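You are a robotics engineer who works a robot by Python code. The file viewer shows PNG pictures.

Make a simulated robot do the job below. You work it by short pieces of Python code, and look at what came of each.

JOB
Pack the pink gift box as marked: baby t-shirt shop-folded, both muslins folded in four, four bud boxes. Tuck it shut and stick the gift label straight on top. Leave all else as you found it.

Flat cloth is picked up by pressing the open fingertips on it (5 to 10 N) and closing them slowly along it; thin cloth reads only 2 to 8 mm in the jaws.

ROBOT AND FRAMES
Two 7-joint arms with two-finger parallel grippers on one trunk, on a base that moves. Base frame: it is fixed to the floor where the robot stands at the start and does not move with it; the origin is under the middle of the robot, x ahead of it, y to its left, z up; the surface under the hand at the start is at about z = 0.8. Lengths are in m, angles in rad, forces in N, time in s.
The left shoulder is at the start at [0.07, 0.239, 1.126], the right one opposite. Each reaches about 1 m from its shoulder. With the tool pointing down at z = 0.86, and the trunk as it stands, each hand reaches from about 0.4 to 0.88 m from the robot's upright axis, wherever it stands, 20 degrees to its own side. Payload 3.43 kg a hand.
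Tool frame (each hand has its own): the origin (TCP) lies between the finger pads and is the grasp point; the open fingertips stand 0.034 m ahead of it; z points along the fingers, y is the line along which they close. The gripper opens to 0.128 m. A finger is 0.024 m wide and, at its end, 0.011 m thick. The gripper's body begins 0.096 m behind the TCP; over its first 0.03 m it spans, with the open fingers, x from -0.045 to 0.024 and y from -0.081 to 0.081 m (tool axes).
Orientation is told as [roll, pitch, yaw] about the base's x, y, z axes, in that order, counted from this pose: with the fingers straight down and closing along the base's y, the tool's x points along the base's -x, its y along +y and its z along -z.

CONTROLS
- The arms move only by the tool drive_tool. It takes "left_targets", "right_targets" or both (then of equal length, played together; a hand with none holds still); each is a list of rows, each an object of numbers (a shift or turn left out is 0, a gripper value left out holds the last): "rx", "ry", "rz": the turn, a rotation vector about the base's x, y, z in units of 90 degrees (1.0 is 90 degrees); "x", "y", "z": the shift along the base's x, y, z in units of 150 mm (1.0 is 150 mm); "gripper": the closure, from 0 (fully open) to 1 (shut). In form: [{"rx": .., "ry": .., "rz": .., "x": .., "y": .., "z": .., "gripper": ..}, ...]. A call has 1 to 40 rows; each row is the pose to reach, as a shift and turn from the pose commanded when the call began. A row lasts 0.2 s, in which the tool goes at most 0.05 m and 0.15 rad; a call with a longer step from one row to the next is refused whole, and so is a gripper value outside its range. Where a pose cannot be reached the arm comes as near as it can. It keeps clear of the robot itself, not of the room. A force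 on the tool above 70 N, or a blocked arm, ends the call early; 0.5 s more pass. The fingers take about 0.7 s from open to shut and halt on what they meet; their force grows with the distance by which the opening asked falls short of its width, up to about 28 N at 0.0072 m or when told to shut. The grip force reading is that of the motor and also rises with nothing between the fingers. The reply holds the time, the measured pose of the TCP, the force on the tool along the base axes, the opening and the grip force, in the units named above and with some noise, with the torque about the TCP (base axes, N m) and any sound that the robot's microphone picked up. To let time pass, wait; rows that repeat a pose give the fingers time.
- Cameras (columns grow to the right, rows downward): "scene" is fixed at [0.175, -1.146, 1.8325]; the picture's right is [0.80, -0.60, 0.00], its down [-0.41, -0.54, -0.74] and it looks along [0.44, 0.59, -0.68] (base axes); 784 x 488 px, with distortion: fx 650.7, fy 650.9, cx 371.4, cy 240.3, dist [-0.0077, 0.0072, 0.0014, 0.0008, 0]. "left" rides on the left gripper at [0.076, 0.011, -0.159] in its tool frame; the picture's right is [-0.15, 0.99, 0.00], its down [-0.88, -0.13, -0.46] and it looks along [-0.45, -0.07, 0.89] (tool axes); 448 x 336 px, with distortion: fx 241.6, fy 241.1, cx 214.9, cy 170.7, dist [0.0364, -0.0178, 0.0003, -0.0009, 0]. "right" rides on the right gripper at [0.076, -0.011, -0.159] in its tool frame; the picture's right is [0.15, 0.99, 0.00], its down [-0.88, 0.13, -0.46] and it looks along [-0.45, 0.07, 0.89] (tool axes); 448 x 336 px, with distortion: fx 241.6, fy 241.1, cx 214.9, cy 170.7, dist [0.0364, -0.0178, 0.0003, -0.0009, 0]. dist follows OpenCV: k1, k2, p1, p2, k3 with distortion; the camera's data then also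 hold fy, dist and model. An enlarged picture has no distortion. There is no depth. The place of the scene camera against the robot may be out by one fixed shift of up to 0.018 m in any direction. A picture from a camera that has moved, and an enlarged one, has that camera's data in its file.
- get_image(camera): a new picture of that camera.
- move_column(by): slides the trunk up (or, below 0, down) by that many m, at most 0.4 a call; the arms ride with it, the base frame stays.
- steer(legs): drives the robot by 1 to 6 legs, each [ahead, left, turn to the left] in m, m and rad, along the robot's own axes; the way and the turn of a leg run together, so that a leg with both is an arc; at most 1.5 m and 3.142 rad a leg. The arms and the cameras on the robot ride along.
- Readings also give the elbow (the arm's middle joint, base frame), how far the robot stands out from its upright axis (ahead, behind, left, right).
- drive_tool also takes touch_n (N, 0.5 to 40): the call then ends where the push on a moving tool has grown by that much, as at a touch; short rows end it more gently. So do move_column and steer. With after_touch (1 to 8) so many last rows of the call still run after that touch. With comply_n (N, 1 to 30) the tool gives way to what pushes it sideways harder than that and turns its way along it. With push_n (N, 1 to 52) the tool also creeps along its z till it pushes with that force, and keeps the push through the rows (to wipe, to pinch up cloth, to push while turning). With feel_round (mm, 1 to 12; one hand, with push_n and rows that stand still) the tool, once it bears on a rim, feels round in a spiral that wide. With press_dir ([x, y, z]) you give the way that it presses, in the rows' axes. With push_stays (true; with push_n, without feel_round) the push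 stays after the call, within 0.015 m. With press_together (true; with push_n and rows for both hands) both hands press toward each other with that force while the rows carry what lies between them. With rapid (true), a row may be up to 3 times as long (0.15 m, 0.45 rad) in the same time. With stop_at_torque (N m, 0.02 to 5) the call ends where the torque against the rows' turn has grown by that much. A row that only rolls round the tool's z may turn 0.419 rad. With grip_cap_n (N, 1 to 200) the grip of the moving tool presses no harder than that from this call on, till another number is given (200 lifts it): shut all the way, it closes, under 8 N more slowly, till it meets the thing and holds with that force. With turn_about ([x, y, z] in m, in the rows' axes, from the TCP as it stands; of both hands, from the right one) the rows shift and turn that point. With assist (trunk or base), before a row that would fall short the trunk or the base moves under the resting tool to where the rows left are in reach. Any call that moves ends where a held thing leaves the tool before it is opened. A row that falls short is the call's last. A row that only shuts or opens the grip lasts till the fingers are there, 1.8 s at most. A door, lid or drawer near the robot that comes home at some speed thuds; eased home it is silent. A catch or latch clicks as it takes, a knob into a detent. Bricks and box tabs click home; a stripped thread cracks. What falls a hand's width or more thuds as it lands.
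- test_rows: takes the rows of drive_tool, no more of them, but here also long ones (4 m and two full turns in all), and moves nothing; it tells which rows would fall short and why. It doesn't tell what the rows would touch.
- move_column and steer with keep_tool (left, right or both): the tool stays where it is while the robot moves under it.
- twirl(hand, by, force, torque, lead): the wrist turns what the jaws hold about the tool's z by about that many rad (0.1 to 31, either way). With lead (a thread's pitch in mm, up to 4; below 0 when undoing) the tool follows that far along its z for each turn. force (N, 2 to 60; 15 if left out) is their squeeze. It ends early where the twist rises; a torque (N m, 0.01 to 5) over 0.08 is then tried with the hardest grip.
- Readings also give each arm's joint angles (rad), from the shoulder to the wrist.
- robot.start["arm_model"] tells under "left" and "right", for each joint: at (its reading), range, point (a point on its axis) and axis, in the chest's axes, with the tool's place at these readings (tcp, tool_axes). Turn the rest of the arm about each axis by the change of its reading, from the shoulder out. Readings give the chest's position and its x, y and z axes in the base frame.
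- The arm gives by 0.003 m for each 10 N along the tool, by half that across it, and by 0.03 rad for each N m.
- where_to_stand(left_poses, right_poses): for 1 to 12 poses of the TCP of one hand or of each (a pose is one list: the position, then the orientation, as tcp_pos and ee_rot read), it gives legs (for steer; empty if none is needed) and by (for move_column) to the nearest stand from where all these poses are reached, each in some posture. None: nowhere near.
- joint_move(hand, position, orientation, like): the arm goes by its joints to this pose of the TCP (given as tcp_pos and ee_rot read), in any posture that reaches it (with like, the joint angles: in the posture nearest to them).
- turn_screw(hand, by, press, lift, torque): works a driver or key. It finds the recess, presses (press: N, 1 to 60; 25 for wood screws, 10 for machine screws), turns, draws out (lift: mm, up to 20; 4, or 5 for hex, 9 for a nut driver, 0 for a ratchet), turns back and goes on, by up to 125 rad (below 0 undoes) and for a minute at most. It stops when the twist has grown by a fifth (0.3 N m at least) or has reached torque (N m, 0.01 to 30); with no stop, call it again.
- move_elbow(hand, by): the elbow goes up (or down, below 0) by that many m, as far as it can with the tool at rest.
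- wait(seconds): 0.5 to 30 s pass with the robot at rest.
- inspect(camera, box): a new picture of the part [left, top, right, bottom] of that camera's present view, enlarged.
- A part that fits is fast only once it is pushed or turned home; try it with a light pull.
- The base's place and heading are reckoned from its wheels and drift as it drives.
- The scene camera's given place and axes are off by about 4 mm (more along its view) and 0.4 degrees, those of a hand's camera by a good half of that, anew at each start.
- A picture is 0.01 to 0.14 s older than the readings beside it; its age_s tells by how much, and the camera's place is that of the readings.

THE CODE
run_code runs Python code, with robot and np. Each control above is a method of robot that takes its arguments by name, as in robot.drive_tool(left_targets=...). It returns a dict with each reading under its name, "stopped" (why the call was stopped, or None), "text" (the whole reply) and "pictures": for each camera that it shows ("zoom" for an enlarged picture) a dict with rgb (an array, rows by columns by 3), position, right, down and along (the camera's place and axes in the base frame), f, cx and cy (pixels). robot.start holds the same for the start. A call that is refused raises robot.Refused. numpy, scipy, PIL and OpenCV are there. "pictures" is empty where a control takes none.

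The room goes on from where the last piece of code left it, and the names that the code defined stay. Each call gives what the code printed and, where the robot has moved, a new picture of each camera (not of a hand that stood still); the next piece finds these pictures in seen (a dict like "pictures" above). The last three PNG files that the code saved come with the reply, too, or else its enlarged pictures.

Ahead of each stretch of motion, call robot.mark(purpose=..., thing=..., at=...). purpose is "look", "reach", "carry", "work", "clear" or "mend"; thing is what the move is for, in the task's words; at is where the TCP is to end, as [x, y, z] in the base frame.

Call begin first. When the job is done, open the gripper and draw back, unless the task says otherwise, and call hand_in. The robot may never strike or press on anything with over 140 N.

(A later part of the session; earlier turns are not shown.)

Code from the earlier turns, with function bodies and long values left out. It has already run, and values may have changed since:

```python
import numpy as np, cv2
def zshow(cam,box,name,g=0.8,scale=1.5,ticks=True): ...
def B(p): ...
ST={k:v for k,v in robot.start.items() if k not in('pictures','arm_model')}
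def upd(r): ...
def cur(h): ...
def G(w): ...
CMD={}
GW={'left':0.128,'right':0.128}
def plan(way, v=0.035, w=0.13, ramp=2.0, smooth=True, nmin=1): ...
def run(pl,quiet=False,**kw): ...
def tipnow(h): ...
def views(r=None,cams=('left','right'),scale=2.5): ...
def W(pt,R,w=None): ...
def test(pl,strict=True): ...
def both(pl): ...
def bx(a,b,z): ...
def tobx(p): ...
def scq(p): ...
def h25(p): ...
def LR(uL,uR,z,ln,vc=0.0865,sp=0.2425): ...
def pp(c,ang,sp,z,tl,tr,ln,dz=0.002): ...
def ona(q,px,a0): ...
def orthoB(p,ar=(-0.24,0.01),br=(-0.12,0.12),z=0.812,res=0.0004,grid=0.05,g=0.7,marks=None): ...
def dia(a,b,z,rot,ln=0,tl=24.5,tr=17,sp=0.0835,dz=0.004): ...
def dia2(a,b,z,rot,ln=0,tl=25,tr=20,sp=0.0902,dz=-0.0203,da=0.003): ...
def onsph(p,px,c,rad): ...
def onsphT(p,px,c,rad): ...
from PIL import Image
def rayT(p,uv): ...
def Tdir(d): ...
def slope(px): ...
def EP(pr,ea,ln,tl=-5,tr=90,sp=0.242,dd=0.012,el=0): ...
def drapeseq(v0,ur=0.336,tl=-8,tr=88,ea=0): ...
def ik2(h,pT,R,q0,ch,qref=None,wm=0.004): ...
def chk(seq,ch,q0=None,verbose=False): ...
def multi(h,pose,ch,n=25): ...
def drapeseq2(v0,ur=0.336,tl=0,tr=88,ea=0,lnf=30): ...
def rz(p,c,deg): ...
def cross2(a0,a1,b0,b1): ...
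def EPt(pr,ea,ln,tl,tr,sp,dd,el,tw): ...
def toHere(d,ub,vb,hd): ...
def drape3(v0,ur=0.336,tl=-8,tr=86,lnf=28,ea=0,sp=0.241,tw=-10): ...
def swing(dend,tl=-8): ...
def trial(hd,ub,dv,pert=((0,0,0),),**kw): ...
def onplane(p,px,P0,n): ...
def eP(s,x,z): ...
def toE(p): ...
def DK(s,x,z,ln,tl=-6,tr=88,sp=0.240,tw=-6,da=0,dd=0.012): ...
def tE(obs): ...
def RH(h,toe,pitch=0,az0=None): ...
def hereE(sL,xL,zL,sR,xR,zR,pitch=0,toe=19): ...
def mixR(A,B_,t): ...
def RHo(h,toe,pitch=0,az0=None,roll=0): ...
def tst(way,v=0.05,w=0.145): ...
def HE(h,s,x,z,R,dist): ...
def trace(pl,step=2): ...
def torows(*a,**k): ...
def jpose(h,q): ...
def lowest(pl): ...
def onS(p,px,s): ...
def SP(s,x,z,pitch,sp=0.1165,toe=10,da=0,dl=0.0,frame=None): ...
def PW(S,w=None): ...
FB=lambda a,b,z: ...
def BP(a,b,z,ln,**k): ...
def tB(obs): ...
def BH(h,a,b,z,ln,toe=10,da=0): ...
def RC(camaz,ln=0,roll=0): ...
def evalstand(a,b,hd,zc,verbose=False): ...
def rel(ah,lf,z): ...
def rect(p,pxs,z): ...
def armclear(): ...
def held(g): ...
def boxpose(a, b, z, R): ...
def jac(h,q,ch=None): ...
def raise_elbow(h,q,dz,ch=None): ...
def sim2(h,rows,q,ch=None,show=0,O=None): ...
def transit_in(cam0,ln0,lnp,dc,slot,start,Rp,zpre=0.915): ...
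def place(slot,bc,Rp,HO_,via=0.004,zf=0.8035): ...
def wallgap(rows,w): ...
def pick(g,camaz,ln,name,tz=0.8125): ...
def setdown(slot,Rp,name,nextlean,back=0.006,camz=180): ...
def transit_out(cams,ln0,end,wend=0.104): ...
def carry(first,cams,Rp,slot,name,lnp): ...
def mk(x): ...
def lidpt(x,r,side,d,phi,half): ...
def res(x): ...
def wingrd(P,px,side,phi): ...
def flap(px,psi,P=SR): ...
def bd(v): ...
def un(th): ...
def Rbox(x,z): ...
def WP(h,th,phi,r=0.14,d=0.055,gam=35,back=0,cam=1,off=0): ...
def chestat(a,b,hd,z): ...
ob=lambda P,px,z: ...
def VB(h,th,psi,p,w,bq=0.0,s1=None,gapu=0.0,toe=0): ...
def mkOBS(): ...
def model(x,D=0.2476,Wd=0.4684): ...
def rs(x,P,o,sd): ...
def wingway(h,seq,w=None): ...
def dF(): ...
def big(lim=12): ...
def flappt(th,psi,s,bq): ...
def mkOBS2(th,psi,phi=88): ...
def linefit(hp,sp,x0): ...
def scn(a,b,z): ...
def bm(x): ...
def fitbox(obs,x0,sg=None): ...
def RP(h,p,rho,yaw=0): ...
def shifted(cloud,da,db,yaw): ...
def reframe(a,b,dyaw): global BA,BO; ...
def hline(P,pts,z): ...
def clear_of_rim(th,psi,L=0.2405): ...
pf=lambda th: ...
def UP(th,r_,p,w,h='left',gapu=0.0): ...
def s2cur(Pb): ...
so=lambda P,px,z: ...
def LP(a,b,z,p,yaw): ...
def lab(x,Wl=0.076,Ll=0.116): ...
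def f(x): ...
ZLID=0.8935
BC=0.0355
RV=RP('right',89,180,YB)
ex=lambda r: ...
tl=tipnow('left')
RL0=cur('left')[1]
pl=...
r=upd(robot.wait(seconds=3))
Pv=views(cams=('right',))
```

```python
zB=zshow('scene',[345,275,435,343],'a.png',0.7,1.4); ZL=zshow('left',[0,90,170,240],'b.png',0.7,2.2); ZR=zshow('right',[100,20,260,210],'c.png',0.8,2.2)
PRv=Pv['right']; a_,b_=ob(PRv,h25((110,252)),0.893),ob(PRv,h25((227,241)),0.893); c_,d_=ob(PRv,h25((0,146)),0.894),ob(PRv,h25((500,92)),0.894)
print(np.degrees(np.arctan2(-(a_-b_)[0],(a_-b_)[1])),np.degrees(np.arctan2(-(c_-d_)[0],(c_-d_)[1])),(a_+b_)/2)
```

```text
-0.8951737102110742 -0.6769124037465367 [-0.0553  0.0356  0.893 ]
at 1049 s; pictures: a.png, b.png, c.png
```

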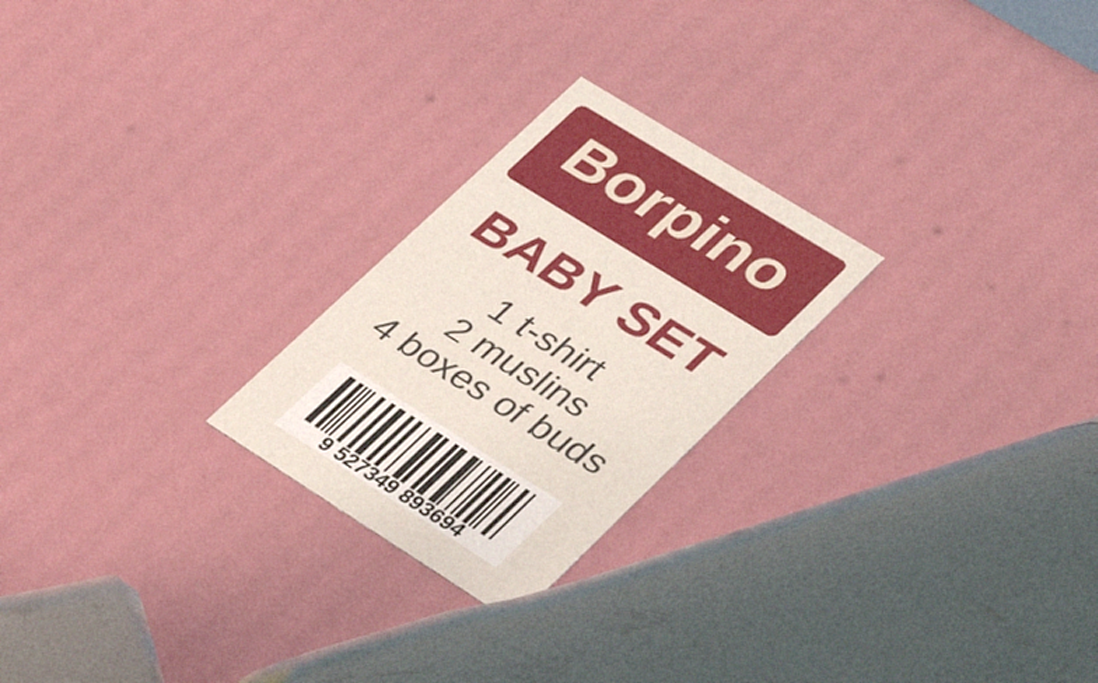

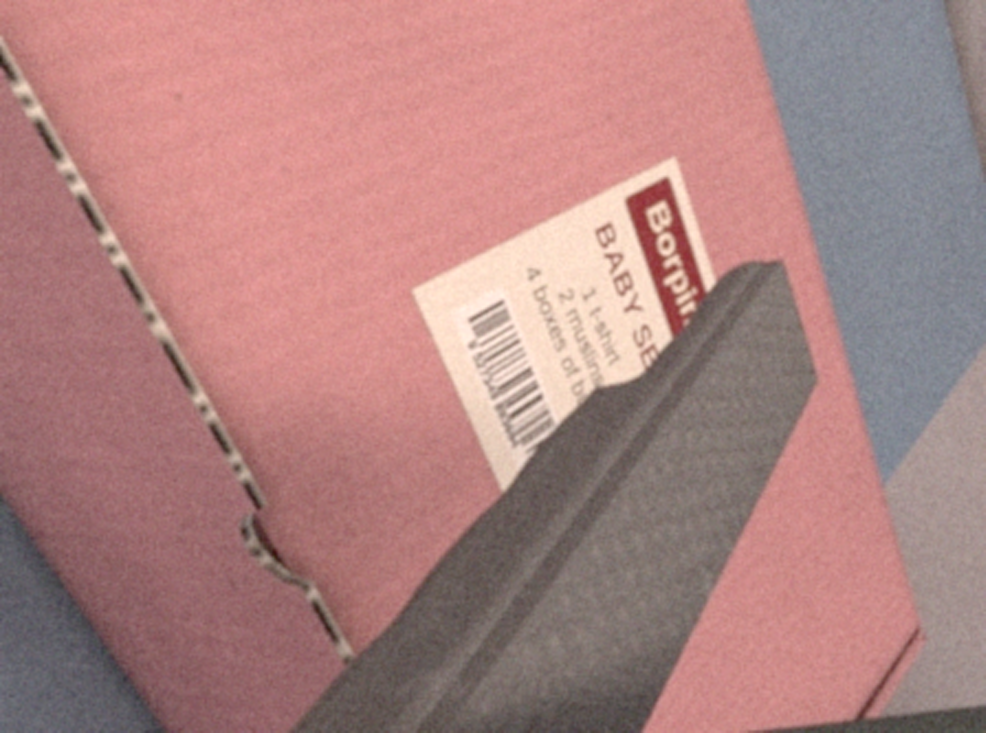

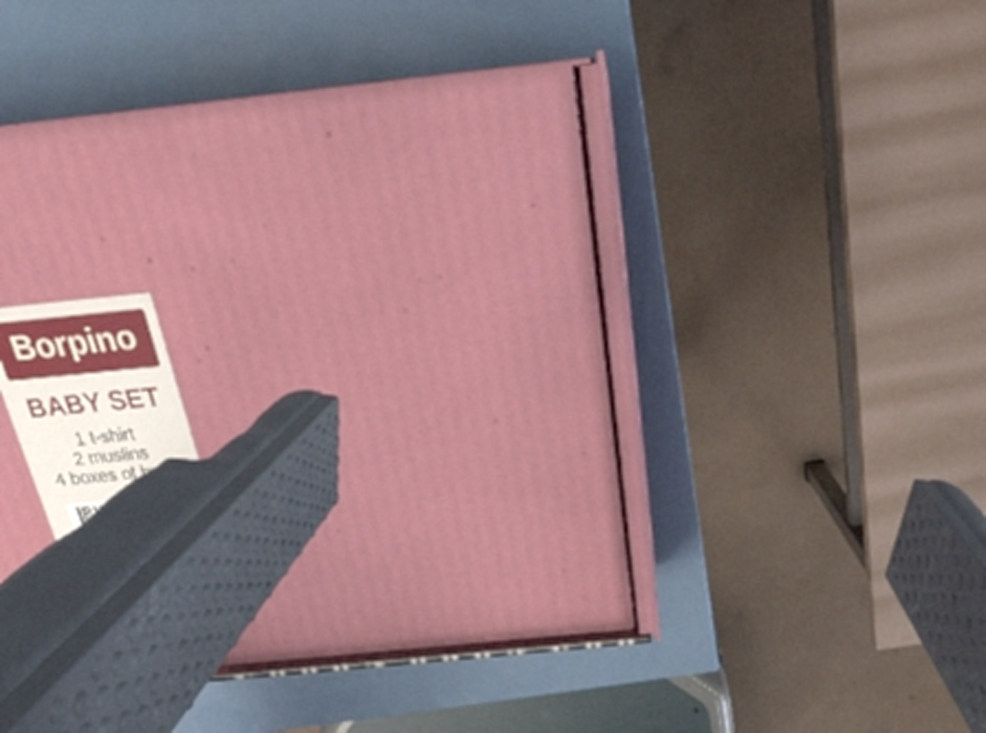

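Request:
hand_in()

```text
Handed in.
```

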